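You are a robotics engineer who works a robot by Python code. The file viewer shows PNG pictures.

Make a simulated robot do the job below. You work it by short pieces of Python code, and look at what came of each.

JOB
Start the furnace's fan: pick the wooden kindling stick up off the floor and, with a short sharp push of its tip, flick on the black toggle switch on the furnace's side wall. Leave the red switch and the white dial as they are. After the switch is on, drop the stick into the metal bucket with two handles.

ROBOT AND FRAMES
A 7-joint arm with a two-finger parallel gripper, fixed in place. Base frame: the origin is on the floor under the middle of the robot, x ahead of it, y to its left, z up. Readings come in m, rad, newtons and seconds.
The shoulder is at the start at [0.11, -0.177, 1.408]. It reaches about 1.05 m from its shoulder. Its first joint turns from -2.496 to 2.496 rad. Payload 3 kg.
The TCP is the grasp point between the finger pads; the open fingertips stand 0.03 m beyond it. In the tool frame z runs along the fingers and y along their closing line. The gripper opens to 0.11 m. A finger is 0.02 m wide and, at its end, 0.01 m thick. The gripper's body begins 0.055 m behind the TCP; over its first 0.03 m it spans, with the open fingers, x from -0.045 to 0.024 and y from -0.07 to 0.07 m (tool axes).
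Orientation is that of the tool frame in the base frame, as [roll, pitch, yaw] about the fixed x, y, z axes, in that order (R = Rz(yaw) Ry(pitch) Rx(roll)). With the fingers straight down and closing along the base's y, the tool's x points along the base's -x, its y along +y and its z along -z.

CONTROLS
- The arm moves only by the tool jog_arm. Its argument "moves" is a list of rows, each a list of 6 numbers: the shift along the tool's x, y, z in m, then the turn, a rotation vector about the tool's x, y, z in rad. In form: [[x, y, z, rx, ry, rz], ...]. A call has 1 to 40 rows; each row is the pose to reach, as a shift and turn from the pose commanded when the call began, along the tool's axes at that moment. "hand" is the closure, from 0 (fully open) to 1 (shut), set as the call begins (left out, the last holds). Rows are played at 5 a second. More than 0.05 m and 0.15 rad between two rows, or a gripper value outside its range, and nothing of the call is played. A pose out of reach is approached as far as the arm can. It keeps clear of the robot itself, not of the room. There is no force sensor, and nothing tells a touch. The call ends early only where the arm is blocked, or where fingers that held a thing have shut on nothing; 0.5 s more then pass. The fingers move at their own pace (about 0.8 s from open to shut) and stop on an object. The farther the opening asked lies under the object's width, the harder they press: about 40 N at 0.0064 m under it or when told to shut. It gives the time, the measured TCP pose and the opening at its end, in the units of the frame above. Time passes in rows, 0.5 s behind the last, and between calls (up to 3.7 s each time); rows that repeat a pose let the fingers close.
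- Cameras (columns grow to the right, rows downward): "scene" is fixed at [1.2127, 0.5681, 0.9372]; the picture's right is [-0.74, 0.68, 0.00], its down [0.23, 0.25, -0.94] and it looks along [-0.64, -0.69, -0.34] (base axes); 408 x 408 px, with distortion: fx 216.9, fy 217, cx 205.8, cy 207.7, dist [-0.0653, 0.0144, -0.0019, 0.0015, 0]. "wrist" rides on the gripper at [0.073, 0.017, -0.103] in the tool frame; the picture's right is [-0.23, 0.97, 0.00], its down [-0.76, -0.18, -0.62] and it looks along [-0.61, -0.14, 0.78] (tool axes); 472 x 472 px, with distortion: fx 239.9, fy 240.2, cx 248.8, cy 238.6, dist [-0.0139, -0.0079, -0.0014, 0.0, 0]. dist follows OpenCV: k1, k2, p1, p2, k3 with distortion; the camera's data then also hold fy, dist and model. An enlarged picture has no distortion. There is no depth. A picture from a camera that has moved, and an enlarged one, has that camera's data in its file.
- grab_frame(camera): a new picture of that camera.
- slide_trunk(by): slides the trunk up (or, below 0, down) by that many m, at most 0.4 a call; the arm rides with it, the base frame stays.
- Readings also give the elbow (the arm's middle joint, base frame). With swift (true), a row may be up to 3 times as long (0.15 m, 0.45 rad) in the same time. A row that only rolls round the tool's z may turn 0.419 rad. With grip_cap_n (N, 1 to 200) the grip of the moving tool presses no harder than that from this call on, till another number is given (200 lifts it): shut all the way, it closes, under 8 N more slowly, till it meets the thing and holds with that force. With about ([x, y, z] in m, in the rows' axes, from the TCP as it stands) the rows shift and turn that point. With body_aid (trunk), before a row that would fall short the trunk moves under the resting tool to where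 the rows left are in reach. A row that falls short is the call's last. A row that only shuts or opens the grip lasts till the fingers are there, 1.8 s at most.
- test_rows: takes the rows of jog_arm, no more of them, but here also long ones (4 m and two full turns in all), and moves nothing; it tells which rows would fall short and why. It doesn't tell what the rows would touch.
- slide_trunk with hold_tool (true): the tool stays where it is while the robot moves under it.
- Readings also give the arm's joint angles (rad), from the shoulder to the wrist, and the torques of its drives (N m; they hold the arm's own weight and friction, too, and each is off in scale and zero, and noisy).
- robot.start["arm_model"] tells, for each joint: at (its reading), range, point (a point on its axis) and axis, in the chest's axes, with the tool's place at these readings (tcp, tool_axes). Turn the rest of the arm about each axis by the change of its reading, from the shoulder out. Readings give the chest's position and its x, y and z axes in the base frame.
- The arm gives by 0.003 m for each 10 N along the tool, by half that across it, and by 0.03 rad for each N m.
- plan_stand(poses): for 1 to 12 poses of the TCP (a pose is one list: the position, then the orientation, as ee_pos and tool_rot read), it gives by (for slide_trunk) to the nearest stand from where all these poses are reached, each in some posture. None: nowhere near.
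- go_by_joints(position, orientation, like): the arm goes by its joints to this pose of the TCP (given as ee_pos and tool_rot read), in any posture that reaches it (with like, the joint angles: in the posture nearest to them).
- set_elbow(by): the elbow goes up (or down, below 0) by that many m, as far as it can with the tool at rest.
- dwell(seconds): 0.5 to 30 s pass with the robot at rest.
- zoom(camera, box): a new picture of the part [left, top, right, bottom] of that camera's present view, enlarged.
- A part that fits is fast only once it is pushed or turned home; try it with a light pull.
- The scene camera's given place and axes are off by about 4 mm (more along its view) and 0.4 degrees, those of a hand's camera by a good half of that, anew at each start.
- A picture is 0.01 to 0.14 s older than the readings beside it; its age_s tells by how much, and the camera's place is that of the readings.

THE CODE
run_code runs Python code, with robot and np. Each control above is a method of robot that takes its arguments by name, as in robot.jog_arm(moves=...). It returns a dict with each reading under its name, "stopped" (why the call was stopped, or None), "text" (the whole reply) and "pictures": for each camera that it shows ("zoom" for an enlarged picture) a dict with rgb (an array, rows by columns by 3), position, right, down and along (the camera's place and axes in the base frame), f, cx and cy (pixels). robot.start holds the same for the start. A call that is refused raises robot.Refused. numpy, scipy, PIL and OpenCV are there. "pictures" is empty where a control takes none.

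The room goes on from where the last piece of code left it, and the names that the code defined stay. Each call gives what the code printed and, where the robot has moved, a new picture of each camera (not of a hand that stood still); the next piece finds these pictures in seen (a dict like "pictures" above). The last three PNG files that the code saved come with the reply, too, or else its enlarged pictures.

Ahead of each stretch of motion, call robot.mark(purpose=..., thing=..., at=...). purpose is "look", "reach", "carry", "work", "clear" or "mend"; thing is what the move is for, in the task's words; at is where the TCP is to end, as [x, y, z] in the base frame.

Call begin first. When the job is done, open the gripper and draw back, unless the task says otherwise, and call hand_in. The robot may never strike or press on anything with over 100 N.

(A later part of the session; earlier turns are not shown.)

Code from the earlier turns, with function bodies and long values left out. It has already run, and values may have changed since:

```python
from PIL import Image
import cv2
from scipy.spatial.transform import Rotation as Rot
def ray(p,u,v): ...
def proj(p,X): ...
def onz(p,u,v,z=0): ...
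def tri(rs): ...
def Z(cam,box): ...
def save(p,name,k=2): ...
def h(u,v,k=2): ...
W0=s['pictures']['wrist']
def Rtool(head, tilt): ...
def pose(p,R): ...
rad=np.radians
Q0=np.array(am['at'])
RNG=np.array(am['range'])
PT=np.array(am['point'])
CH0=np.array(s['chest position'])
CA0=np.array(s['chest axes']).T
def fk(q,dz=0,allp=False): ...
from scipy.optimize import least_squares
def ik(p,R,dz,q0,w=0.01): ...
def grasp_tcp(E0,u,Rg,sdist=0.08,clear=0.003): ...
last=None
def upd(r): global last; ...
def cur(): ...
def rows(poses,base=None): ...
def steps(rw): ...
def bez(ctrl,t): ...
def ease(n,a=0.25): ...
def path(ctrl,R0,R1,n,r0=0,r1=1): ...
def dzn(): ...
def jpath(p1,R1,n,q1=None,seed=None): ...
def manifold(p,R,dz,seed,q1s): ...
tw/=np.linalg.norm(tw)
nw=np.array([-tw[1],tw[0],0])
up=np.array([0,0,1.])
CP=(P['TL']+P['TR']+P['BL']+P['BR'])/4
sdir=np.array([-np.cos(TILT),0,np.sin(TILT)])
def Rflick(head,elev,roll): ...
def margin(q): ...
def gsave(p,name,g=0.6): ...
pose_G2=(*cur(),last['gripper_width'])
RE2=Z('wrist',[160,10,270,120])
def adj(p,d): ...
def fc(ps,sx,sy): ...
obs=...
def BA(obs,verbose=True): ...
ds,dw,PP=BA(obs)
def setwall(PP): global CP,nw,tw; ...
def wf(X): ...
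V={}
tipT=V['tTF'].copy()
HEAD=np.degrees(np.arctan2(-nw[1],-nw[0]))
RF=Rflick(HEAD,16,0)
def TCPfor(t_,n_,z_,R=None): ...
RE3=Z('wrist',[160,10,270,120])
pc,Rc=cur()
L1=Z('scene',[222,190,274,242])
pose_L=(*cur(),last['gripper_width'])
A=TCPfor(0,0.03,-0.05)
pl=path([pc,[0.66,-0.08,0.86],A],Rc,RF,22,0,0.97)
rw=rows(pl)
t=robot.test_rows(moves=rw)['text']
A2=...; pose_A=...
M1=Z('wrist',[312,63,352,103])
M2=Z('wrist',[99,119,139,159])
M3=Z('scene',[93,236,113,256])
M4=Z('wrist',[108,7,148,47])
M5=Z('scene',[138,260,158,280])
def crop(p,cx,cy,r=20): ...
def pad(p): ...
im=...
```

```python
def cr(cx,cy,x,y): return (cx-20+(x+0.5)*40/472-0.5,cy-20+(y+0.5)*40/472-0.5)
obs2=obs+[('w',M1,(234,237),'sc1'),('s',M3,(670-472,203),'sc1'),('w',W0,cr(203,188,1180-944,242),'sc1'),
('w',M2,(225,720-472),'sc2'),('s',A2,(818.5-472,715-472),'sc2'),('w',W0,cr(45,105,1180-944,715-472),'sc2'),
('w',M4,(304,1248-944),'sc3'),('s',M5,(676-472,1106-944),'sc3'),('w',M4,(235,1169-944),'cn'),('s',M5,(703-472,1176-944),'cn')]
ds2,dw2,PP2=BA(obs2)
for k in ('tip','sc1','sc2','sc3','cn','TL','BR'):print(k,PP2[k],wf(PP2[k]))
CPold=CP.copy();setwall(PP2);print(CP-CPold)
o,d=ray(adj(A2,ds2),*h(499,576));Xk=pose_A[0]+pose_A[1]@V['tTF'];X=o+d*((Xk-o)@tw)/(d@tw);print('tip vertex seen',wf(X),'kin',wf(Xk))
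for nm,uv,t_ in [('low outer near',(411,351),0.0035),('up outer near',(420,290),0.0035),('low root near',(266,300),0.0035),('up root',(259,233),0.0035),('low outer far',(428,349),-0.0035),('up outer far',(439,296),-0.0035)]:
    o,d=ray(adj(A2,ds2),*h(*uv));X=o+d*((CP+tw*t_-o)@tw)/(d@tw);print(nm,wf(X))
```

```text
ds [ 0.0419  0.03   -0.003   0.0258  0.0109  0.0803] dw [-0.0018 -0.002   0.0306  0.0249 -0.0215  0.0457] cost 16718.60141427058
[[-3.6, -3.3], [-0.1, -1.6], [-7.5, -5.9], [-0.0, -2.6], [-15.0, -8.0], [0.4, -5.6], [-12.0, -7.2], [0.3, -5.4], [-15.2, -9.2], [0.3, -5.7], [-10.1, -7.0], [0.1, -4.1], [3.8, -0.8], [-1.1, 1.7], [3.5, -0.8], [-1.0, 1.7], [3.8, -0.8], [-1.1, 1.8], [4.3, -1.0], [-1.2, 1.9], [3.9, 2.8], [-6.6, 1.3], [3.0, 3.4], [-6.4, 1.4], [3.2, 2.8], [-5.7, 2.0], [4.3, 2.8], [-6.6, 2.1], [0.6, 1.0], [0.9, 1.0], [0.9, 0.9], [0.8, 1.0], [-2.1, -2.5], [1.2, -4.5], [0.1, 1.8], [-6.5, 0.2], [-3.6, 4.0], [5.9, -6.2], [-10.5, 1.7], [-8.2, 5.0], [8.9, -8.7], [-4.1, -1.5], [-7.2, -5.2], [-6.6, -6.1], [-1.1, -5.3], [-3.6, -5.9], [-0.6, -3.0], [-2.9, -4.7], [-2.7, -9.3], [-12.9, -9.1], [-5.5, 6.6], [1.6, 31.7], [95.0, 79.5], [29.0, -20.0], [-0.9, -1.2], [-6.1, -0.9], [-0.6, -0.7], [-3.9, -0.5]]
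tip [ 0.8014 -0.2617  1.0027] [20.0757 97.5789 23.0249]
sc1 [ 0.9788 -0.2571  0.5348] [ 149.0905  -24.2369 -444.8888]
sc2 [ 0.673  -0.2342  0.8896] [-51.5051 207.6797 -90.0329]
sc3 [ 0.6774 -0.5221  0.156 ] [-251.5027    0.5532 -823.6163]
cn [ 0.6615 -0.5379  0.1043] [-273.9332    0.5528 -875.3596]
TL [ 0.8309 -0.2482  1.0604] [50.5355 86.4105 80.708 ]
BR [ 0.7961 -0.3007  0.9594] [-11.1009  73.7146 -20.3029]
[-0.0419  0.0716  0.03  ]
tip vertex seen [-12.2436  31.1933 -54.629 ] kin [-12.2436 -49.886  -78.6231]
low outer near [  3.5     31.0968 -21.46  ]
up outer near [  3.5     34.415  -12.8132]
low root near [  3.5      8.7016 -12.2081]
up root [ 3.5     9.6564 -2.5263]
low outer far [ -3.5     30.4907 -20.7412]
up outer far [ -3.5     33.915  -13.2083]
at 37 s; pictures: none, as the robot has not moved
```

```python
setwall(PP)
obs3=[o for o in obs2 if not(isinstance(o[3],str) and o[3]=='sc2' and o[0]=='s')]
ds2,dw2,PP2=BA(obs3)
for k in ('tip','sc1','sc2','sc3','cn','TL','BR'):print(k,PP2[k],wf(PP2[k]))
CPold=CP.copy();setwall(PP2);print(CP-CPold)
o,d=ray(adj(A2,ds2),*h(499,576));Xk=pose_A[0]+pose_A[1]@V['tTF'];X=o+d*((Xk-o)@tw)/(d@tw);print('tip vertex seen',wf(X),'kin',wf(Xk))
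for nm,uv,t_ in [('low outer near',(411,351),0.0035),('up outer near',(420,290),0.0035),('low root near',(266,300),0.0035),('up root',(259,233),0.0035),('low outer far',(428,349),-0.0035),('up outer far',(439,296),-0.0035)]:
    o,d=ray(adj(A2,ds2),*h(*uv));X=o+d*((CP+tw*t_-o)@tw)/(d@tw);print(nm,wf(X))
```

```text
ds [ 0.0011  0.0023  0.003  -0.0019  0.     -0.0024] dw [-0.0049 -0.0017  0.002   0.0037  0.0068  0.001 ] cost 43.02840307388588
[[0.0, 0.1], [0.0, 0.0], [0.2, 0.2], [-0.0, 0.1], [0.1, 0.1], [-0.0, 0.0], [-0.1, -0.1], [0.0, -0.1], [-0.4, -0.3], [0.0, -0.2], [-0.2, -0.2], [0.0, -0.1], [-0.4, 0.0], [0.1, -0.2], [-0.6, 0.0], [0.2, -0.2], [-0.8, 0.1], [0.3, -0.3], [-0.6, 0.1], [0.2, -0.3], [-0.0, -0.0], [0.0, 0.1], [-0.2, 0.2], [-0.1, -0.2], [-0.1, -0.3], [0.4, 0.1], [0.2, 0.1], [-0.3, 0.0], [0.0, -0.0], [0.0, 0.0], [-0.0, -0.1], [-0.0, 0.0], [1.0, -0.7], [-0.4, -0.4], [1.2, 0.7], [0.2, -0.1], [1.1, 1.0], [-0.3, 0.1], [-0.9, -0.2], [-0.9, 0.4], [-1.2, -0.7], [1.4, 0.6], [-0.7, 0.8], [0.1, 1.1], [1.3, -1.8], [-0.7, -0.7], [1.0, -0.0], [-0.9, 0.1], [-0.3, 0.2], [0.7, 0.3], [0.6, 0.6], [-0.1, 0.0], [0.1, 0.1], [0.1, 0.2], [0.6, 0.2], [-0.0, -0.0], [-0.2, -0.1]]
tip [ 0.8398 -0.3285  0.9707] [ 0.2734 23.17   -8.9096]
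sc1 [ 1.01   -0.2603  0.4989] [ 168.948   -48.5006 -480.7343]
sc2 [ 0.6721 -0.6044  0.4944] [-313.2813  -54.0705 -485.2829]
sc3 [ 0.6716 -0.5969  0.0614] [-308.368   -48.3838 -918.2187]
cn [ 0.6529 -0.618   0.0022] [-336.5124  -50.1639 -977.4587]
TL [ 0.8812 -0.3201  1.0342] [35.4541 -0.0491 54.5131]
BR [ 0.8321 -0.3695  0.9246] [-34.1554  -0.4755 -55.0166]
[ 0.0006  0.0002 -0.0002]
tip vertex seen [  2.7016  32.321  -47.7989] kin [  2.7016  32.2963 -48.3506]
low outer near [  3.5     22.589  -13.6446]
up outer near [ 3.5    25.2917 -4.5394]
low root near [ 3.5    -0.1844 -6.0314]
up root [3.5    0.1096 3.9154]
low outer far [ -3.5     22.5079 -13.0914]
up outer far [-3.5    25.3907 -5.1172]
at 37 s; pictures: none, as the robot has not moved
```

```python
tipT=V['tTF'].copy()
pc,Rc=cur()
base=((pc+A)/2,RF)
B=TCPfor(0.0015,0.012,-0.050)
pl=path([base[0],B],RF,RF,3)+[(B,RF)]
rw=rows(pl,base)
t=robot.test_rows(moves=rw+rows([(TCPfor(0.0015,0.018,0.008),RF),(TCPfor(0.0015,0.08,0.012),RF)],base))['text'];print(t,steps(rw))
if t.startswith('every'):
    robot.mark(purpose='reach',thing='black toggle switch',at=[float(v) for v in B])
    upd(robot.jog_arm(moves=rw[:3]))
    pose_B=(*cur(),last['gripper_width']);print(pose(B,RF),wf(pose_B[0]+pose_B[1]@tipT))
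    B2=Z('scene',[106,108,138,140]);save(B2,'c.png',2)
    print(proj(adj(B2,ds2),pose_B[0]+pose_B[1]@tipT)*2+.5)
```

```text
every row is in reach (np.float64(0.007873417574011252), np.float64(4.9441509510232343e-17))
time_s: 38.1
ee_pos: [0.7341, -0.2264, 0.9006]
tool_rot: [3.137, 0.507, 2.356]
gripper_width: 0.0249
joint angles: [0.297, 0.215, -0.412, 0.356, -1.035, -0.56, 0.522]
joint torques: [0.23, 24.41, -7.2, 3.94, -0.58, 0.48, 0.17]
elbow: [0.4487, -0.0941, 1.0409]
joints allow a turn about the tool's z of: [2.443, -3.491]
trunk travel left (down, up): [-0.695, 0.195]
chest position: [0.0033, -0.0016, 1.3026]
chest axes: [[1.0, 0.0001, -0.0019], [-0.0001, 1.0, 0.0013], [0.0019, -0.0013, 1.0]]
[0.7343409620778424, -0.2270759757981936, 0.8996002494086202, -3.1415926535897927, 0.5061454830783556, 2.3538514826882335] [  2.3762  12.6978 -48.8446]
[382.7052 582.4139]
at 38 s; pictures: scene, wrist, c.png
```

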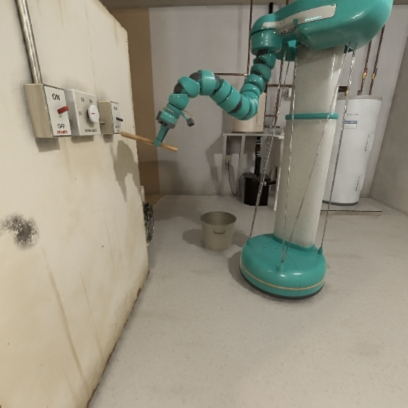

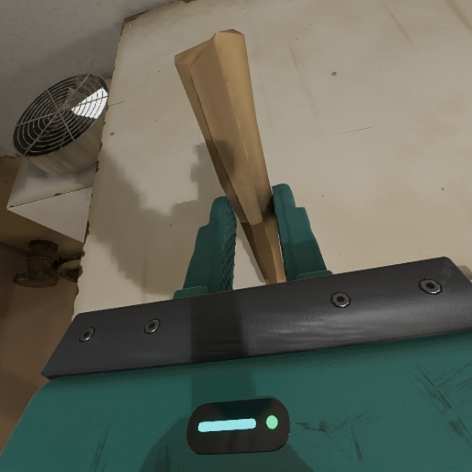

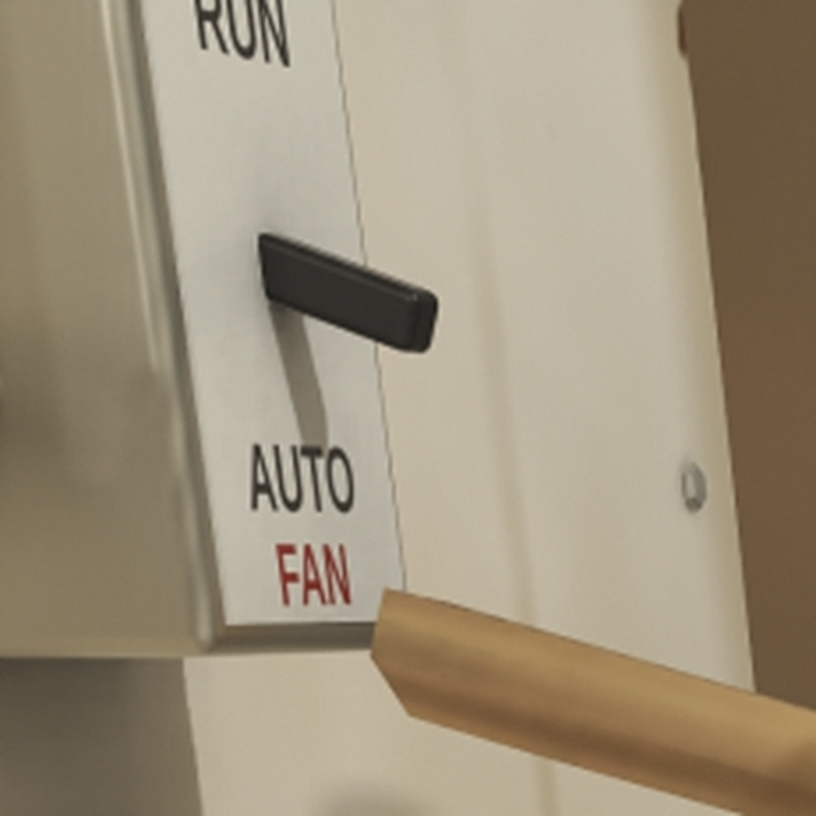

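```python
d1=up*0.057+nw*0.004-tw*0.0005
rw=rows([(B+d1,RF),(B+d1,RF),(B+d1+nw*0.035,RF),(B+d1+nw*0.055,RF)],(B,RF))
t=robot.test_rows(moves=rw)['text'];print(t)
if t.startswith('every'):
    robot.mark(purpose='work',thing='black toggle switch',at=[float(v) for v in B+d1+nw*0.055])
    upd(robot.jog_arm(moves=rw,swift=True))
    pc,Rc=cur();print(wf(pc+Rc@tipT))
    C1=Z('scene',[92,94,140,142]);save(C1,'a.png',2)
    C2=Z('scene',[15,65,135,185]);save(C2,'b.png',2)
```

```text
every row is in reach
time_s: 39.4
ee_pos: [0.6896, -0.1827, 0.9571]
tool_rot: [3.137, 0.506, 2.351]
gripper_width: 0.0246
joint angles: [0.126, 0.209, -0.463, 0.426, -1.257, -0.606, 0.407]
joint torques: [-0.28, 22.3, -6.54, 3.18, -0.52, 0.53, 0.15]
elbow: [0.4186, -0.0362, 1.0719]
joints allow a turn about the tool's z of: [2.443, -3.316]
trunk travel left (down, up): [-0.695, 0.195]
chest position: [0.0031, -0.0003, 1.3048]
chest axes: [[1.0, 0.0, -0.0017], [0.0, 1.0, 0.001], [0.0017, -0.001, 1.0]]
[ 0.8889 75.0073  7.4977]
at 39 s; pictures: scene, wrist, a.png, b.png
```

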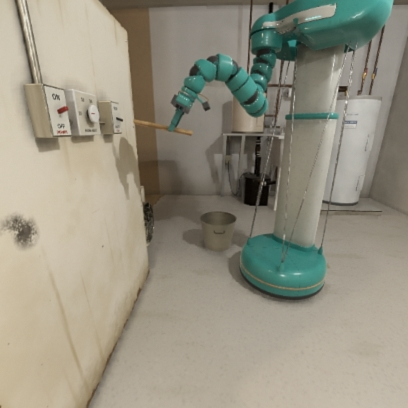

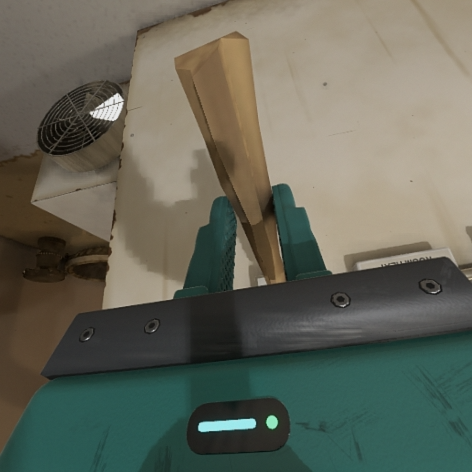

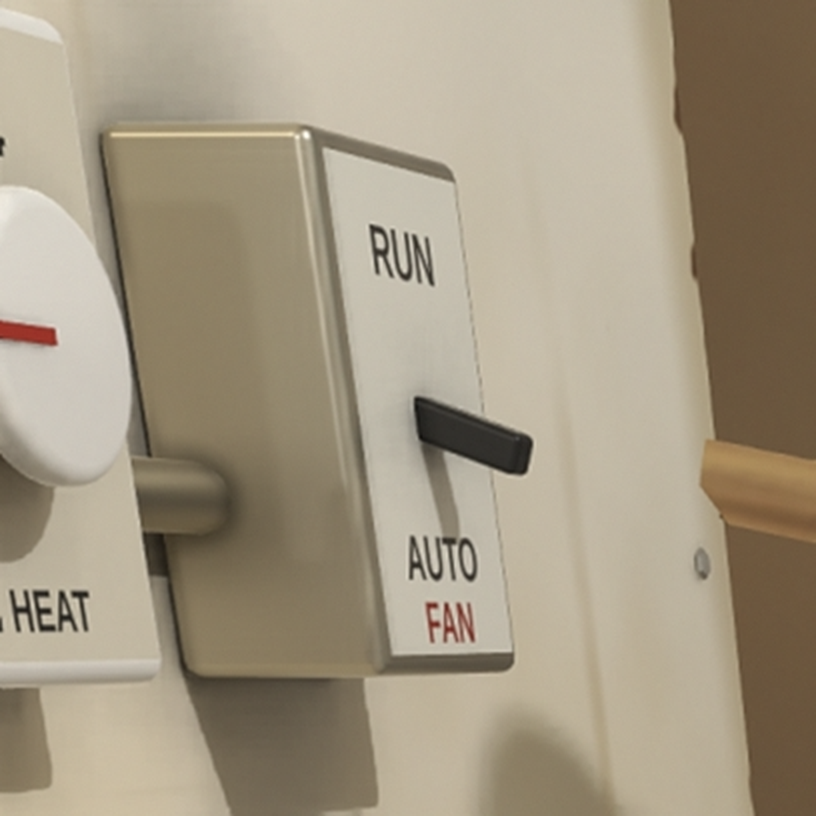

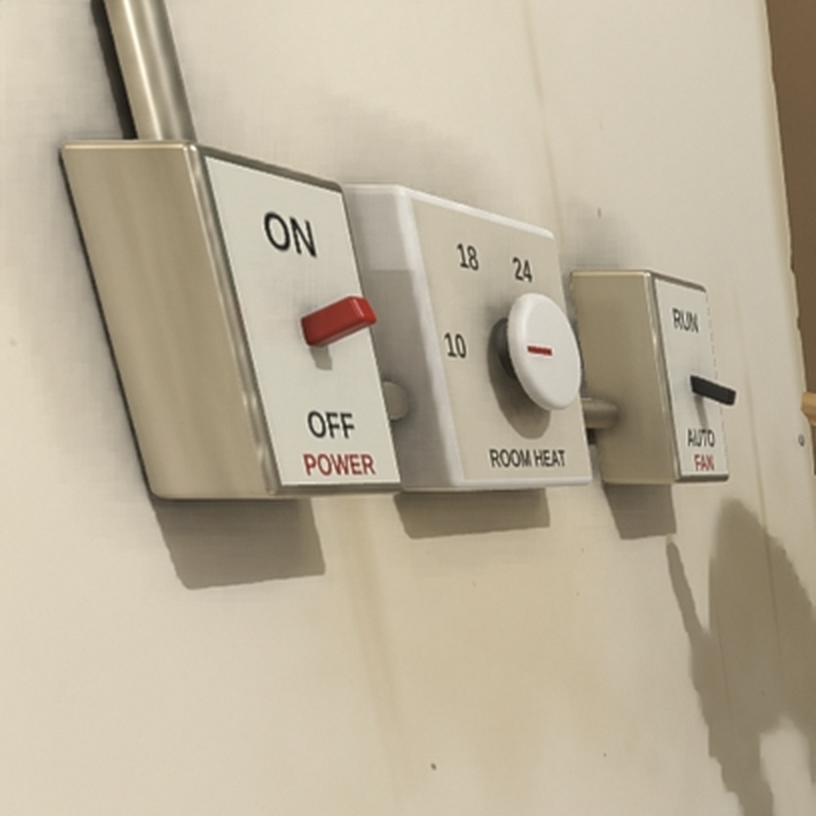

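```python
pose_C=(*cur(),last['gripper_width'])
RE4=Z('wrist',[160,10,270,120]);gsave(RE4,'a.png',0.8)
GW4=Z('wrist',[195,170,325,300]);gsave(GW4,'b.png',0.7)
C3=Z('scene',[130,95,198,163]);gsave(C3,'c.png',0.8);save(C3,'c.png',3)
o,d=ray(adj(C1,ds2),*h(707,439));Xk=pc+Rc@tipT;X=o+d*((Xk-o)@tw)/(d@tw);print('tip vertex seen',wf(X),'kin',wf(Xk),Rc.T@(X-pc))
```

```text
tip vertex seen [ 0.8889 70.0162 -5.4175] kin [ 0.8889 75.0073  7.4977] [-0.1505  0.005   0.0641]
at 39 s; pictures: a.png, b.png, c.png
```

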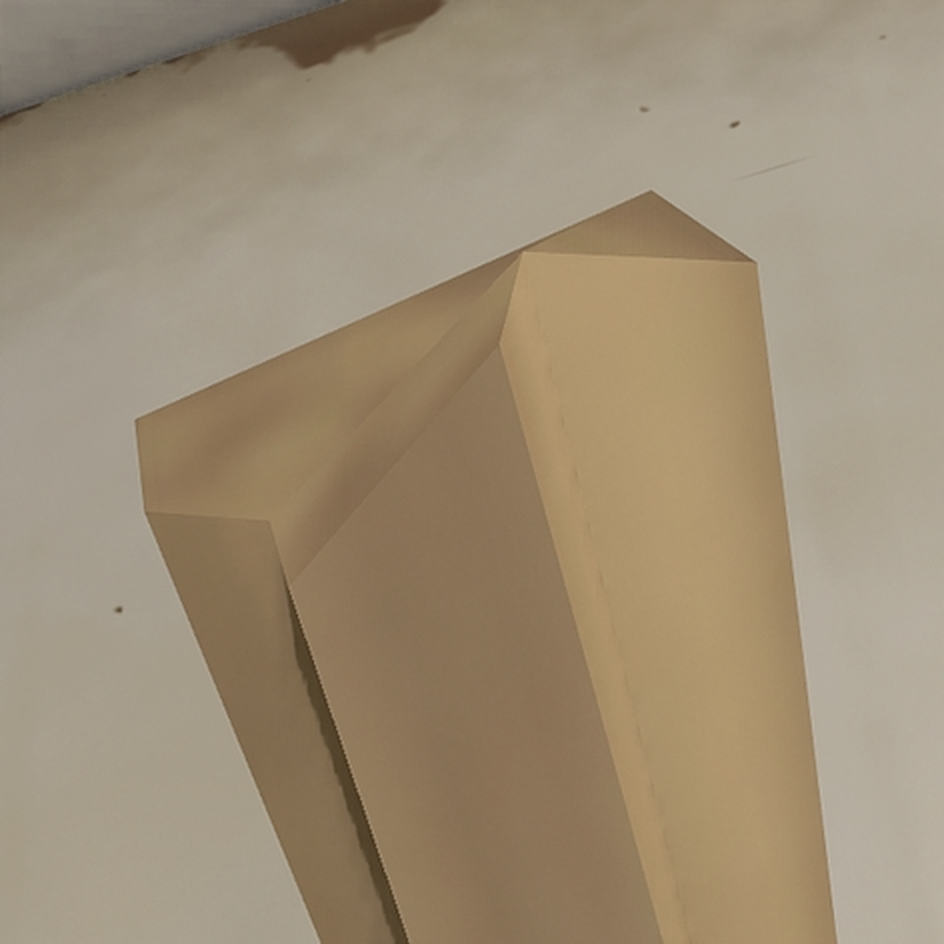

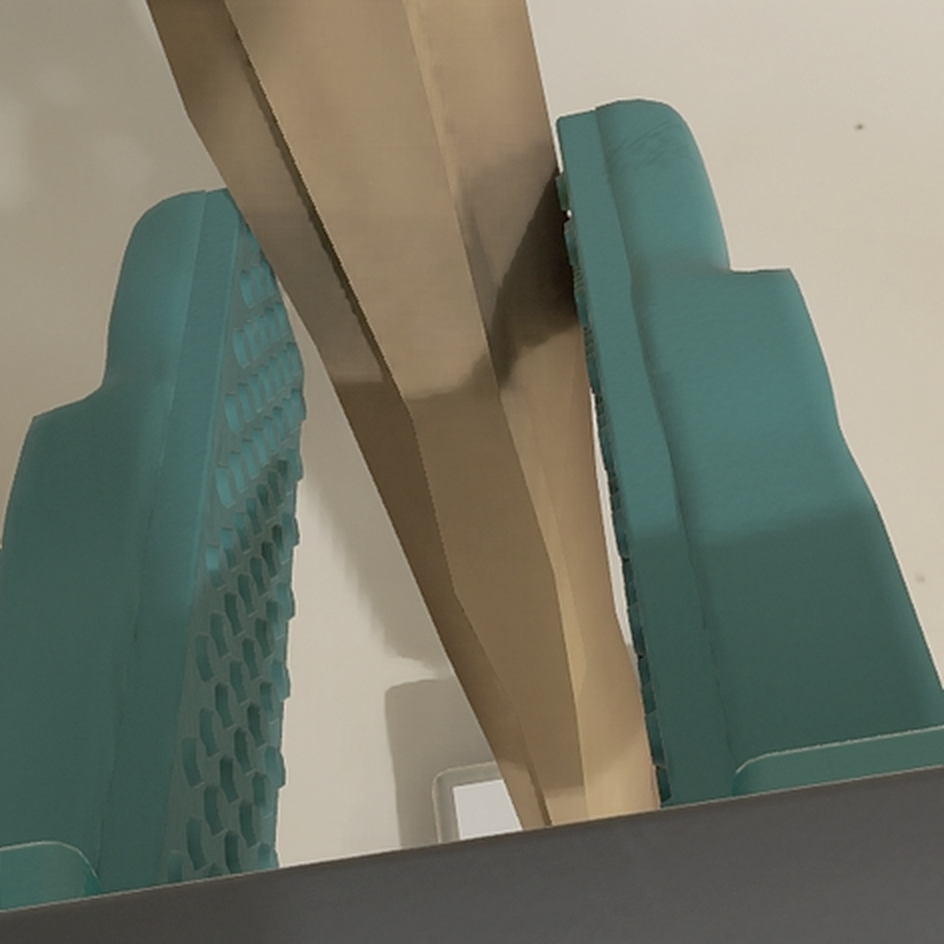

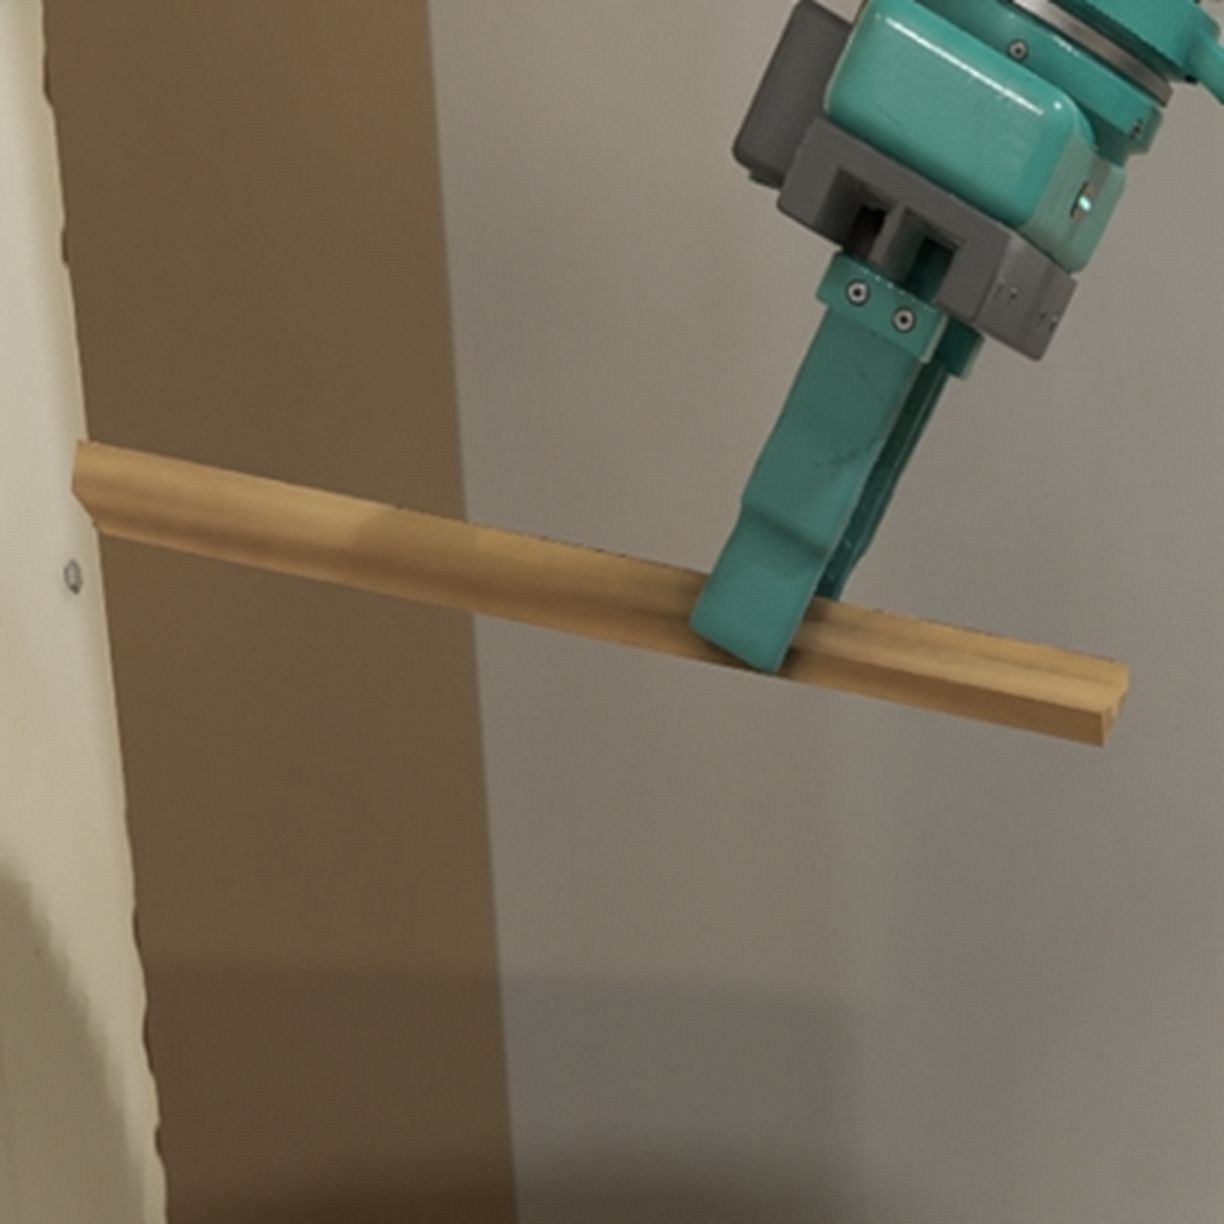

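```python
# stick model in the tool frame at the time of the grasp
SM=dict(V)
q=adj(RE2,dw2)
for nm,uv,z in [('k1',(452,275),PP2['k1'][2]),('k2',(255,518),PP2['k2'][2]),('k3',(133,472),PP2['k3'][2]),('k4',(710,223),PP2['k4'][2]),('kBL',(133,405),0.0003),('kBR',(620,174),0.0003)]:
    SM[nm]=pose_G2[1].T@(onz(q,*h(*uv),z)-pose_G2[0])
def fitstick(ob,x0=np.zeros(6)):
    piv=np.array([0.008,0,0.023])
    def T(x,P_): return Rot.from_rotvec(x[3:]).apply(P_-piv)+piv+x[:3]
    def res(x):
        r=[]
        for pic,ps,nm,uv,sg in ob:
            X=ps[0]+ps[1]@T(x,SM[nm]);dep=(X-pic['position'])@pic['along'];r+=list((proj(pic,X)-uv)/pic['f']*dep/sg)
        return np.r_[r,x[:3]/[0.003,0.0007,0.003]]
    r=least_squares(res,x0,x_scale=0.001);print('fit',r.x,np.round(r.fun,1))
    return {k:T(r.x,v) for k,v in SM.items()},Rot.from_rotvec(r.x[3:]).as_matrix()
qw=adj(RE4,dw2);qs=adj(C3,ds2)
ob=[(qw,pose_C,nm,h(*uv),0.0002) for nm,uv in [('k1',(500,345)),('k2',(288,585)),('k3',(146,512)),('k4',(757,263)),('kBL',(135,420)),('kBR',(651,190))]]
ob+=[(adj(C1,ds2),pose_C,'tTF',h(707,439),0.0007),(adj(C1,ds2),pose_C,'tR',h(699,485),0.0007),(qs,pose_C,'k4',h(1105,712,3),0.001),(qs,pose_C,'kBR',h(1103,745,3),0.001),(qs,pose_C,'k1',h(1128,664,3),0.001)]
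SN,RS=fitstick(ob)
for k in SN:print(k,SN[k])
sd=RS@sdir; endT=(SN['tL']+SN['tB']+SN['tR']+SN['tTF'])/4;print(sd,endT,np.degrees(np.arctan2(sd[2],-sd[0])))
def Rjab(e,spin):
    R=Rtool(rad(HEAD),np.arctan2(sd[2],-sd[0])+rad(e))
    return Rot.from_rotvec(R@sd*rad(spin)).as_matrix()@R
def JT(R,t_,n_,z_): return CP+tw*t_+nw*n_+up*z_-R@endT
for e in (65,75,82):
  for spin in (0,20,35):
    R=Rjab(e,spin)
    e0=pc+Rc@endT;e1=CP+nw*0.022-up*0.055
    pl=[(p-R_@endT,R_) for p,R_ in path([e0,CP+nw*0.07-up*0.06,e1],Rc,R,14)]
    ex=[(JT(R,0,0.022,0.02),R),(JT(R,0,0.06,-0.04),R)]
    print(e,spin,JT(R,0,0.022,-0.055),R[:,2],steps(rows(pl)),robot.test_rows(moves=rows(pl+ex))['text'])
```

```text
fit [ 0.001   0.0004  0.0001  0.0006  0.0812 -0.0063] [-1.2 -0.7 -0.5  0.2  0.6  0.9 -0.4 -1.4  1.4  2.3  0.7 -0.5  2.   0.3
  2.8  0.7 -0.6 -0.3  0.1 -0.5 -0.7  1.2  0.3  0.6  0. ]
tL [-0.1455 -0.0065  0.0728]
tTN [-0.1412  0.0001  0.0612]
tTF [-0.1486  0.0065  0.0633]
tR [-0.1443  0.0109  0.0733]
tB [-0.1443 -0.0064  0.0796]
k1 [ 0.0761  0.0035 -0.0071]
k2 [ 0.0708 -0.0069 -0.0051]
k3 [ 0.0741 -0.0132  0.003 ]
k4 [0.0766 0.0133 0.0024]
kBL [ 0.077  -0.0139  0.0094]
kBR [0.0798 0.0099 0.0086]
[-0.9529  0.006   0.3032] [-0.1457  0.0012  0.0723] 17.653231783130362
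65 0 [ 0.7766 -0.2661  0.7892] [ 0.6997 -0.7029 -0.1279] (np.float64(0.0197047011765807), np.float64(0.08175158069143497)) every row is in reach
65 20 [ 0.7716 -0.273   0.7886] [ 0.8938 -0.4359 -0.1056] (np.float64(0.01982663042469626), np.float64(0.08658947745612679)) every row is in reach
65 35 [ 0.7695 -0.279   0.7873] [ 0.9768 -0.2061 -0.0584] (np.float64(0.020132629616247132), np.float64(0.09610248171134579)) every row is in reach
75 0 [ 0.7941 -0.2837  0.7756] [ 0.7047 -0.708   0.0463] (np.float64(0.022190322638369505), np.float64(0.0969860702782411)) would fall short: row 13, 14 (row 13: the arm can't take that pose from this posture; short by 0.012 m and 0.052 rad; another posture of the arm reaches the last pose; with body_aid the robot looks for a place from which the rows are in reach)
75 20 [ 0.7892 -0.2907  0.7752] [ 0.8967 -0.4387  0.0591] (np.float64(0.02231290970143326), np.float64(0.1009344386499499)) every row is in reach
75 35 [ 0.7872 -0.2968  0.7745] [ 0.975  -0.2043  0.0875] (np.float64(0.02265258730578076), np.float64(0.10891751294743961)) every row is in reach
82 0 [ 0.8072 -0.2969  0.7687] [ 0.6955 -0.6987  0.1677] (np.float64(0.023923689320324053), np.float64(0.10765023323307801)) would fall short: row 12, 13, 14, 15, 16 (row 12: the arm can't take that pose from this posture; short by 0.021 m and 0.087 rad; the last pose is in reach with the trunk moved by -0.05 m; with body_aid the robot looks for a place from which the rows are in reach)
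82 20 [ 0.8024 -0.3039  0.7685] [ 0.8866 -0.4286  0.1737] (np.float64(0.0240576323853728), np.float64(0.11110296593071786)) would fall short: row 13, 14 (row 13: the arm can't take that pose from this posture; short by 0.01 m and 0.052 rad; another posture of the arm reaches the last pose; with body_aid the robot looks for a place from which the rows are in reach)
82 35 [ 0.8004 -0.3101  0.7682] [ 0.9631 -0.1924  0.1883] (np.float64(0.024403105423874437), np.float64(0.11818947601253403)) would fall short: row 13, 14 (row 13: the arm can't take that pose from this posture; short by 0.005 m and 0.017 rad; another posture of the arm reaches the last pose; with body_aid the robot looks for a place from which the rows are in reach)
at 39 s; pictures: scene, wrist
```

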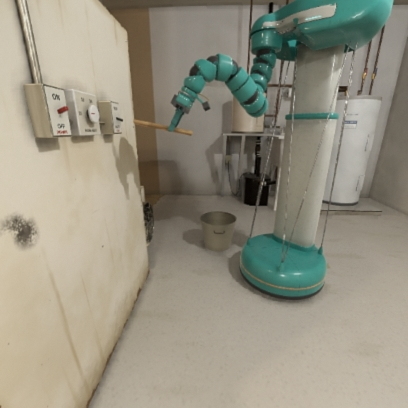

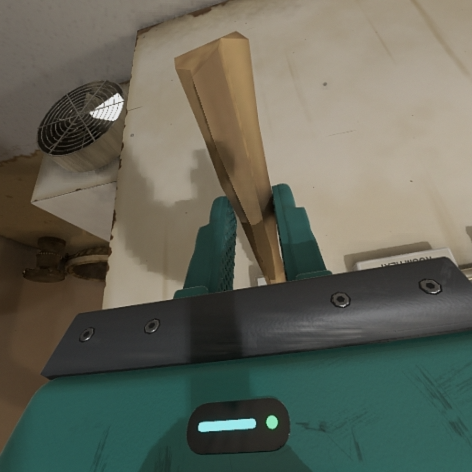

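```python
D=[([0.279,0.581,-0.316,0.093,0.113,-0.691,0.401],(0.7605,-0.0462,1.1365),(0.5601,-0.1283,1.3327),(0.0033,-0.0016,1.3233)),
([0.665,0.449,-0.599,-0.206,0.576,-0.113,-1.361],(0.5997,0.0811,0.0907),(0.4808,-0.1349,0.4653),(0.0006,-0.0018,0.6833)),
([0.613,0.396,-0.515,-0.204,0.475,-0.087,-1.438],(0.5758,0.0769,0.0375),(0.4698,-0.1394,0.4141),(0.0006,-0.0018,0.6833)),
([-0.059,0.492,-0.26,-0.271,0.421,-0.087,-1.155],(0.5762,0.0814,0.0321),(0.5049,-0.0214,0.4584),(0.0006,-0.0014,0.6833)),
([0.248,0.204,-0.421,0.375,-1.082,-0.565,0.506],(0.7205,-0.2122,0.9014),(0.4373,-0.076,1.0377),(0.0032,-0.0015,1.3026)),
([0.126,0.209,-0.463,0.426,-1.257,-0.606,0.407],(0.6896,-0.1827,0.9571),(0.4186,-0.0362,1.0719),(0.0031,-0.0003,1.3048))]
def chain(q,L,ch):
    # L: first gap, spacing2, gap, spacing3, gap, spacing4, gap, spacing6, last
    seq=[(0,[0,0,-1],0),(L[0],[0,-1,0],1),(L[1],[0,-1,0],1),(L[1],[0,-1,0],1),(L[2],[-1,0,0],2),(L[3],[-1,0,0],2),(L[4],[0,-1,0],3),(L[5],[0,-1,0],3),(L[5],[0,-1,0],3),(L[5],[0,-1,0],3),(L[6]/2,[0,0,-1],4),(L[6]/2,[0,-1,0],5),(L[7],[0,-1,0],5),(L[7],[0,-1,0],5),(L[8],[0,0,-1],6)]
    p=np.array(ch)+CA0@PT[0];R=np.eye(3);ps=[]
    for l,ax,i in seq:
        p=p+R@[0,0,-l];ps.append(p);R=R@cv2.Rodrigues(np.array(ax,float)*q[i])[0]
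    return np.array(ps),R@np.diag([-1,1,-1.])
L0=np.array([0.08,0.07,0.06,0.06,0.06,0.06,0.1,0.06,0.195])
def rf(L):
    r=[]
    for q,ee,el,ch in D: r+=list(chain(q,L,ch)[0][-1]-ee)
    return np.r_[r,(L-L0)*0.03]
r=least_squares(rf,L0);LL=r.x;print(LL,np.round(r.fun[:18],3))
ps,R_=chain(Q0,LL,CH0);print(ps-CH0,R_)
for q,ee,el,ch in D: print(np.round(np.linalg.norm(chain(q,LL,ch)[0]-el,axis=1),3))
```

```text
[0.0728 0.072  0.06   0.0661 0.0621 0.0661 0.1228 0.0636 0.2022] [ 0.    -0.     0.    -0.001 -0.001  0.001  0.001  0.001 -0.    -0.001
 -0.    -0.001 -0.     0.     0.001  0.    -0.    -0.001]
[[ 0.1068 -0.1757  0.0851]
 [ 0.1068 -0.1757  0.0123]
 [ 0.1448 -0.1866 -0.0479]
 [ 0.2083 -0.2048 -0.0766]
 [ 0.2652 -0.2211 -0.0665]
 [ 0.3304 -0.2184 -0.0558]
 [ 0.388  -0.1967 -0.0473]
 [ 0.448  -0.1734 -0.0324]
 [ 0.5063 -0.1502 -0.0116]
 [ 0.5623 -0.1272  0.0149]
 [ 0.6118 -0.1061  0.0445]
 [ 0.6613 -0.0851  0.074 ]
 [ 0.7189 -0.0607  0.0622]
 [ 0.7562 -0.0448  0.0132]
 [ 0.7564 -0.0448 -0.189 ]] [[-1.      0.0002  0.0008]
 [ 0.0002  1.     -0.    ]
 [-0.0008 -0.     -1.    ]]
[0.459 0.453 0.42  0.367 0.316 0.253 0.191 0.125 0.059 0.008 0.069 0.13
 0.183 0.215 0.292]
[0.483 0.441 0.391 0.341 0.31  0.255 0.197 0.133 0.067 0.002 0.061 0.122
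 0.186 0.248 0.447]
[0.508 0.46  0.406 0.35  0.312 0.255 0.197 0.133 0.068 0.002 0.06  0.121
 0.185 0.248 0.448]
[0.528 0.488 0.431 0.364 0.312 0.252 0.197 0.135 0.07  0.005 0.057 0.118
 0.182 0.245 0.445]
[0.49  0.441 0.39  0.337 0.294 0.239 0.189 0.128 0.063 0.007 0.067 0.128
 0.184 0.227 0.342]
[0.465 0.418 0.37  0.321 0.281 0.229 0.182 0.124 0.06  0.006 0.068 0.129
 0.185 0.225 0.329]
at 39 s; pictures: none, as the robot has not moved
```

```python
def fk2(q,ch):
    ps,R=chain(q,LL,ch);return ps[-1],R
def track(q,poses,ch):
    q=np.array(q,float);out=[]
    for p,R in poses:
        for it in range(12):
            pp,RR=fk2(q,ch);e=np.r_[p-pp,0.3*Rot.from_matrix(R@RR.T).as_rotvec()]
            if np.linalg.norm(e)<2e-4:break
            J=np.zeros((6,7))
            for i in range(7):
                d=np.zeros(7);d[i]=1e-5;p2,R2=fk2(q+d,ch);J[:,i]=np.r_[p2-pp,0.3*Rot.from_matrix(R2@RR.T).as_rotvec()]/1e-5
            q=np.clip(q+J.T@np.linalg.solve(J@J.T+1e-4*np.eye(6),e),RNG[:,0],RNG[:,1])
        out.append((q.copy(),np.linalg.norm(e)))
    return out
qn=last['joint angles'];chn=np.array(last['chest position'])
o=track([0.297,0.215,-0.412,0.356,-1.035,-0.56,0.522],[(B,RF),(B+d1,RF)],chn);print('prev stroke dq',o[1][0]-o[0][0])
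for drop in (0,0.08,0.16,0.24):
  for e,spin in ((72,0),(72,20),(72,35),(78,20)):
    R=Rjab(e,spin);dn=up*drop
    pl=path([pc,JT(R,0,0.022,-0.055)+dn],Rc,R,14)
    ex=[(JT(R,0,0.022,0.003)+dn,R)]
    o=track(qn,pl+ex,chn)
    print(drop,e,spin,o[-2][0].round(2),round(max(x[1] for x in o),4),'dq',(o[-1][0]-o[-2][0]).round(2),robot.test_rows(moves=rows(pl+ex))['text'][:70])
```

```text
prev stroke dq [-0.0443  0.0246 -0.0103  0.0267 -0.0528 -0.0455 -0.0748]
0 72 0 [-0.15  0.31 -0.02 -0.06 -2.08 -0.4   2.55] 0.0224 dq [-0.28  0.11  0.16 -0.14 -0.03 -0.01  0.26] would fall short: row 14 (row 14: the arm can't take that pose from th
0 72 20 [-0.38  0.17  0.17  0.1  -2.06 -0.25  2.65] 0.0002 dq [ 0.05 -0.05  0.01  0.12  0.43  0.04 -0.51] every row is in reach
0 72 35 [ 0.76  0.16 -0.26  0.07 -0.45  0.23  0.06] 0.0001 dq [-0.09 -0.06 -0.01  0.14 -0.35 -0.11  0.35] every row is in reach
0 78 20 [ 0.04  0.27 -0.02 -0.04 -2.66 -0.37  2.92] 0.0096 dq [-0.35 -0.1   0.18  0.19  0.58  0.13 -0.36] every row is in reach
0.08 72 0 [-0.23  0.2   0.02  0.18 -1.69 -0.33  1.87] 0.0001 dq [ 0.07 -0.02 -0.04  0.08  0.1   0.01 -0.3 ] every row is in reach
0.08 72 20 [-0.1   0.12  0.05  0.27 -1.73 -0.18  1.96] 0.0001 dq [ 0.2  -0.01 -0.13  0.07  0.19  0.04 -0.5 ] every row is in reach
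0.08 72 35 [ 0.27  0.11 -0.07  0.27 -0.09  0.06  0.13] 0.0001 dq [-0.03 -0.01  0.    0.07 -0.   -0.08  0.01] every row is in reach
0.08 78 20 [-0.31  0.15  0.17  0.19 -1.94 -0.22  2.39] 0.0002 dq [ 0.15 -0.02 -0.06  0.09  0.25  0.04 -0.44] every row is in reach
0.16 72 0 [-0.12  0.17 -0.05  0.28 -1.59 -0.32  1.47] 0.0001 dq [ 0.05  0.   -0.05  0.05  0.06  0.   -0.25] every row is in reach
0.16 72 20 [ 0.19  0.11 -0.17  0.35 -1.49 -0.12  1.25] 0.0001 dq [ 0.18 -0.01 -0.2   0.03  0.25  0.03 -0.63] every row is in reach
0.16 72 35 [ 0.27  0.09 -0.1   0.37  0.1  -0.04 -0.11] 0.0001 dq [ 0.03  0.   -0.05  0.05 -0.06 -0.07 -0.04] every row is in reach
0.16 78 20 [-0.03  0.13  0.03  0.31 -1.69 -0.16  1.78] 0.0002 dq [ 0.2  -0.   -0.16  0.05  0.19  0.04 -0.53] every row is in reach
0.24 72 0 [-0.05  0.18 -0.12  0.34 -1.52 -0.31  1.14] 0.0001 dq [ 0.03  0.01 -0.05  0.03  0.04 -0.   -0.21] every row is in reach
0.24 72 20 [ 0.36  0.1  -0.38  0.39 -1.1  -0.1   0.44] 0.0001 dq [-0.06  0.02 -0.01  0.04  0.18 -0.05 -0.25] every row is in reach
0.24 72 35 [ 0.35  0.09 -0.22  0.43  0.07 -0.14 -0.31] 0.0001 dq [ 0.    0.01 -0.07  0.04 -0.11 -0.06 -0.02] every row is in reach
0.24 78 20 [ 0.27  0.12 -0.23  0.37 -1.43 -0.09  1.02] 0.0001 dq [ 0.16 -0.01 -0.2   0.02  0.34  0.02 -0.7 ] every row is in reach
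at 39 s; pictures: scene, wrist
```

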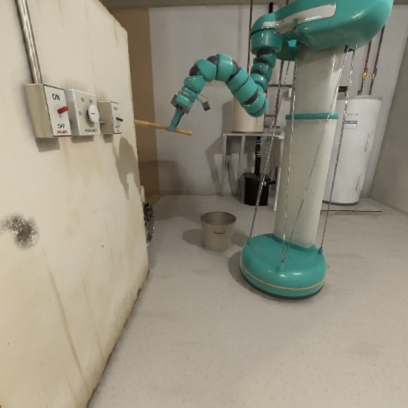

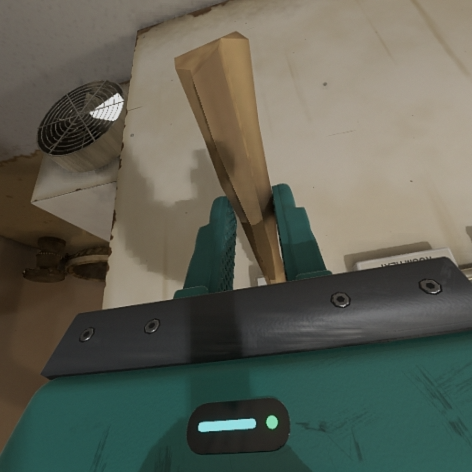

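```python
RJ=Rjab(73,0);J0=JT(RJ,0,0.022,-0.055)
robot.mark(purpose='mend',thing='black toggle switch',at=[float(v) for v in J0])
upd(robot.slide_trunk(by=-0.18))
pc,Rc=cur()
pl=path([pc,J0],Rc,RJ,13,0,0.92)
print(np.array([wf(p+R@endT) for p,R in pl]).round(0))
rw=rows(pl);t=robot.test_rows(moves=rw+rows([(JT(RJ,0,0.022,0.01),RJ)]))['text'];print(t,steps(rw))
if t.startswith('every') and min(wf(p+R@endT)[1] for p,R in pl)>20:
    upd(robot.jog_arm(moves=rw))
    pose_J=(*cur(),last['gripper_width']);print(pose(J0,RJ),wf(pose_J[0]+pose_J[1]@endT))
    J2=Z('scene',[106,108,138,140]);save(J2,'a.png',2)
    J1=Z('scene',[90,100,190,200]);save(J1,'b.png',2)
    for nm in ('tTF','tR','tL','tB','tTN'): X=pose_J[0]+pose_J[1]@SN[nm];print(nm,wf(X),proj(adj(J2,ds2),X)*2+.5)
```

```text
time_s: 42.0
ee_pos: [0.6902, -0.1837, 0.7774]
tool_rot: [3.136, 0.506, 2.352]
gripper_width: 0.0246
joint angles: [0.141, 0.209, -0.478, 0.422, -1.279, -0.602, 0.407]
joint torques: [0.99, 23.09, -6.6, 2.78, -0.44, 0.6, 0.14]
elbow: [0.4195, -0.0391, 0.894]
trunk travel left (down, up): [-0.515, 0.375]
chest position: [0.0017, -0.0012, 1.1223]
chest axes: [[1.0, 0.0, -0.0017], [0.0, 1.0, 0.001], [0.0017, -0.001, 1.0]]
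[[  -3.   66. -190.]
 [  -3.   59. -179.]
 [  -3.   50. -162.]
 [  -2.   42. -145.]
 [  -2.   36. -129.]
 [  -2.   32. -113.]
 [  -1.   30.  -99.]
 [  -1.   29.  -86.]
 [  -1.   29.  -74.]
 [  -1.   31.  -63.]
 [  -0.   33.  -55.]
 [  -0.   25.  -55.]
 [   0.   22.  -55.]]
every row is in reach (np.float64(0.013069594459490666), np.float64(0.10996270908913597))
time_s: 45.1
ee_pos: [0.791, -0.2804, 0.7767]
tool_rot: [-0.23, 1.558, -1.016]
gripper_width: 0.0246
joint angles: [-0.113, 0.176, -0.047, 0.295, -1.571, -0.314, 1.407]
joint torques: [-0.03, 25.17, -0.1, 5.75, -2.44, 0.26, 0.1]
elbow: [0.41, -0.1202, 0.7478]
joints allow a turn about the tool's z of: [1.571, -4.538]
trunk travel left (down, up): [-0.515, 0.375]
chest position: [0.0018, -0.0015, 1.1223]
chest axes: [[1.0, 0.0001, -0.0018], [-0.0001, 1.0, 0.0012], [0.0018, -0.0012, 1.0]]
[0.7904626351745159, -0.28002104383675225, 0.7779487369348577, 5.051514762044462e-15, 1.5593952814005982, -0.7877411709015545] [  0.6623  21.5101 -56.1781]
tTF [  6.0104  30.4659 -53.326 ] [483.6553 611.8655]
tR [ 10.4526  20.5149 -57.5919] [416.0548 639.6692]
tL [ -6.9542  20.957  -56.3462] [461.2588 630.3438]
tB [ -6.8594  14.1025 -57.4483] [421.3857 637.2553]
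tTN [ -0.4368  32.5439 -60.7983] [517.5511 659.5598]
at 45 s; pictures: scene, wrist, a.png, b.png
```

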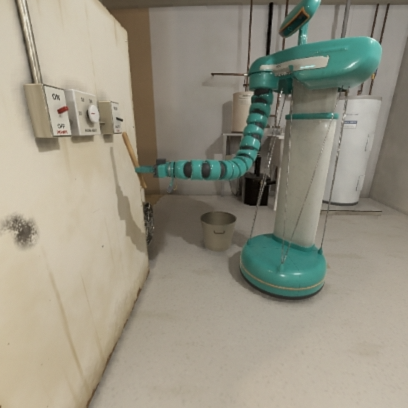

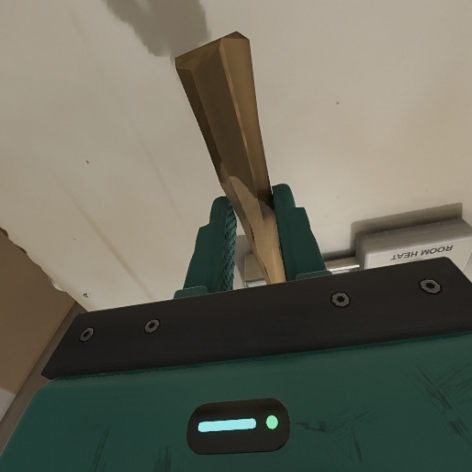

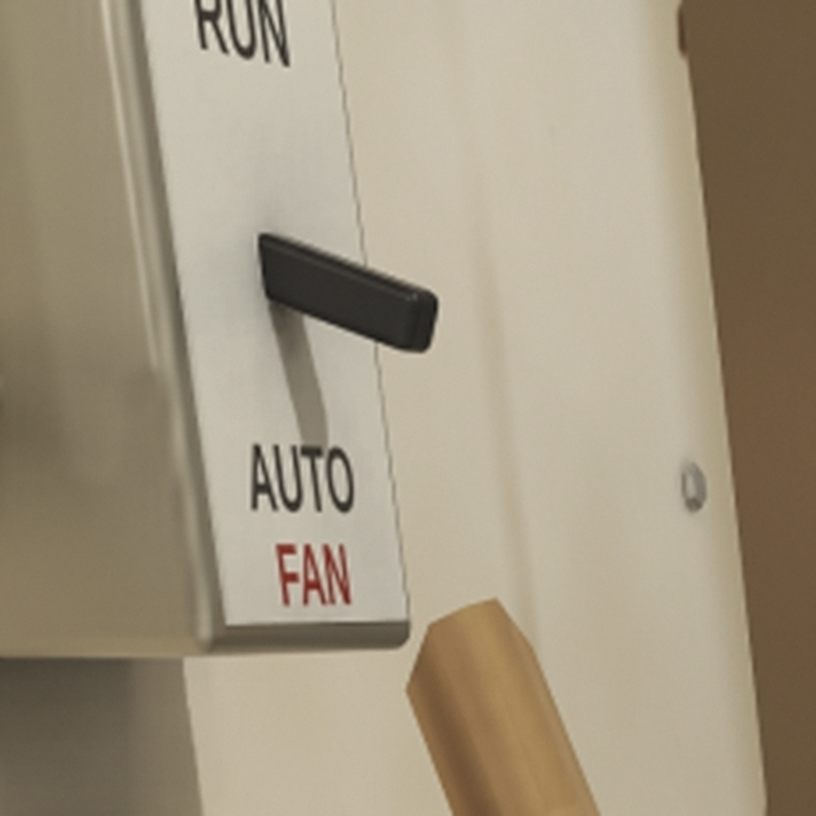

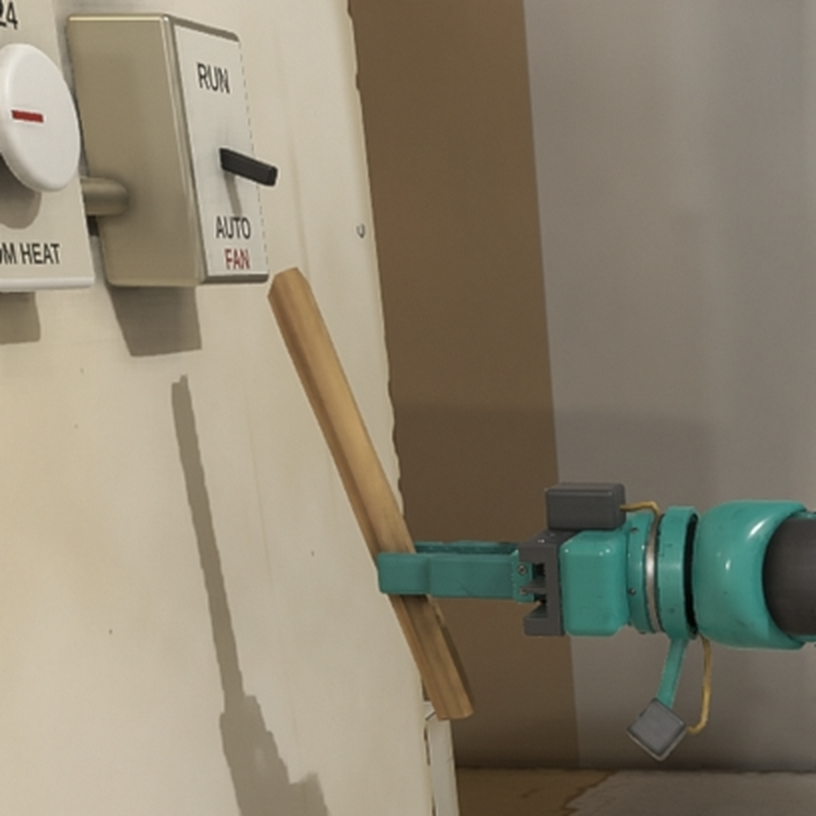

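```python
d2=up*0.055-nw*0.002
rw=rows([(J0+d2,RJ),(J0+d2,RJ),(J0+d2+nw*0.025-up*0.022,RJ),(J0+d2+nw*0.05-up*0.03,RJ)],(J0,RJ))
t=robot.test_rows(moves=rw)['text'];print(t)
if t.startswith('every'):
    robot.mark(purpose='work',thing='black toggle switch',at=[float(v) for v in J0+d2+nw*0.05-up*0.03])
    upd(robot.jog_arm(moves=rw,swift=True))
    pc,Rc=cur();print(wf(pc+Rc@endT))
    C1b=Z('scene',[92,94,140,142]);save(C1b,'a.png',2)
    C2b=Z('scene',[15,65,135,185]);save(C2b,'b.png',2)
```

```text
every row is in reach
time_s: 46.8
ee_pos: [0.7556, -0.2455, 0.8054]
tool_rot: [-0.221, 1.557, -1.008]
gripper_width: 0.0246
joint angles: [-0.131, 0.145, -0.113, 0.354, -1.607, -0.326, 1.234]
joint torques: [0.7, 22.93, -0.76, 4.77, -2.2, 0.33, 0.0]
elbow: [0.3805, -0.0858, 0.7476]
joints allow a turn about the tool's z of: [1.745, -4.363]
trunk travel left (down, up): [-0.515, 0.375]
chest position: [0.0024, -0.0021, 1.123]
chest axes: [[1.0, 0.0, -0.0017], [0.0, 1.0, 0.0011], [0.0017, -0.0011, 1.0]]
[  0.1479  71.364  -27.4078]
at 47 s; pictures: scene, wrist, a.png, b.png
```

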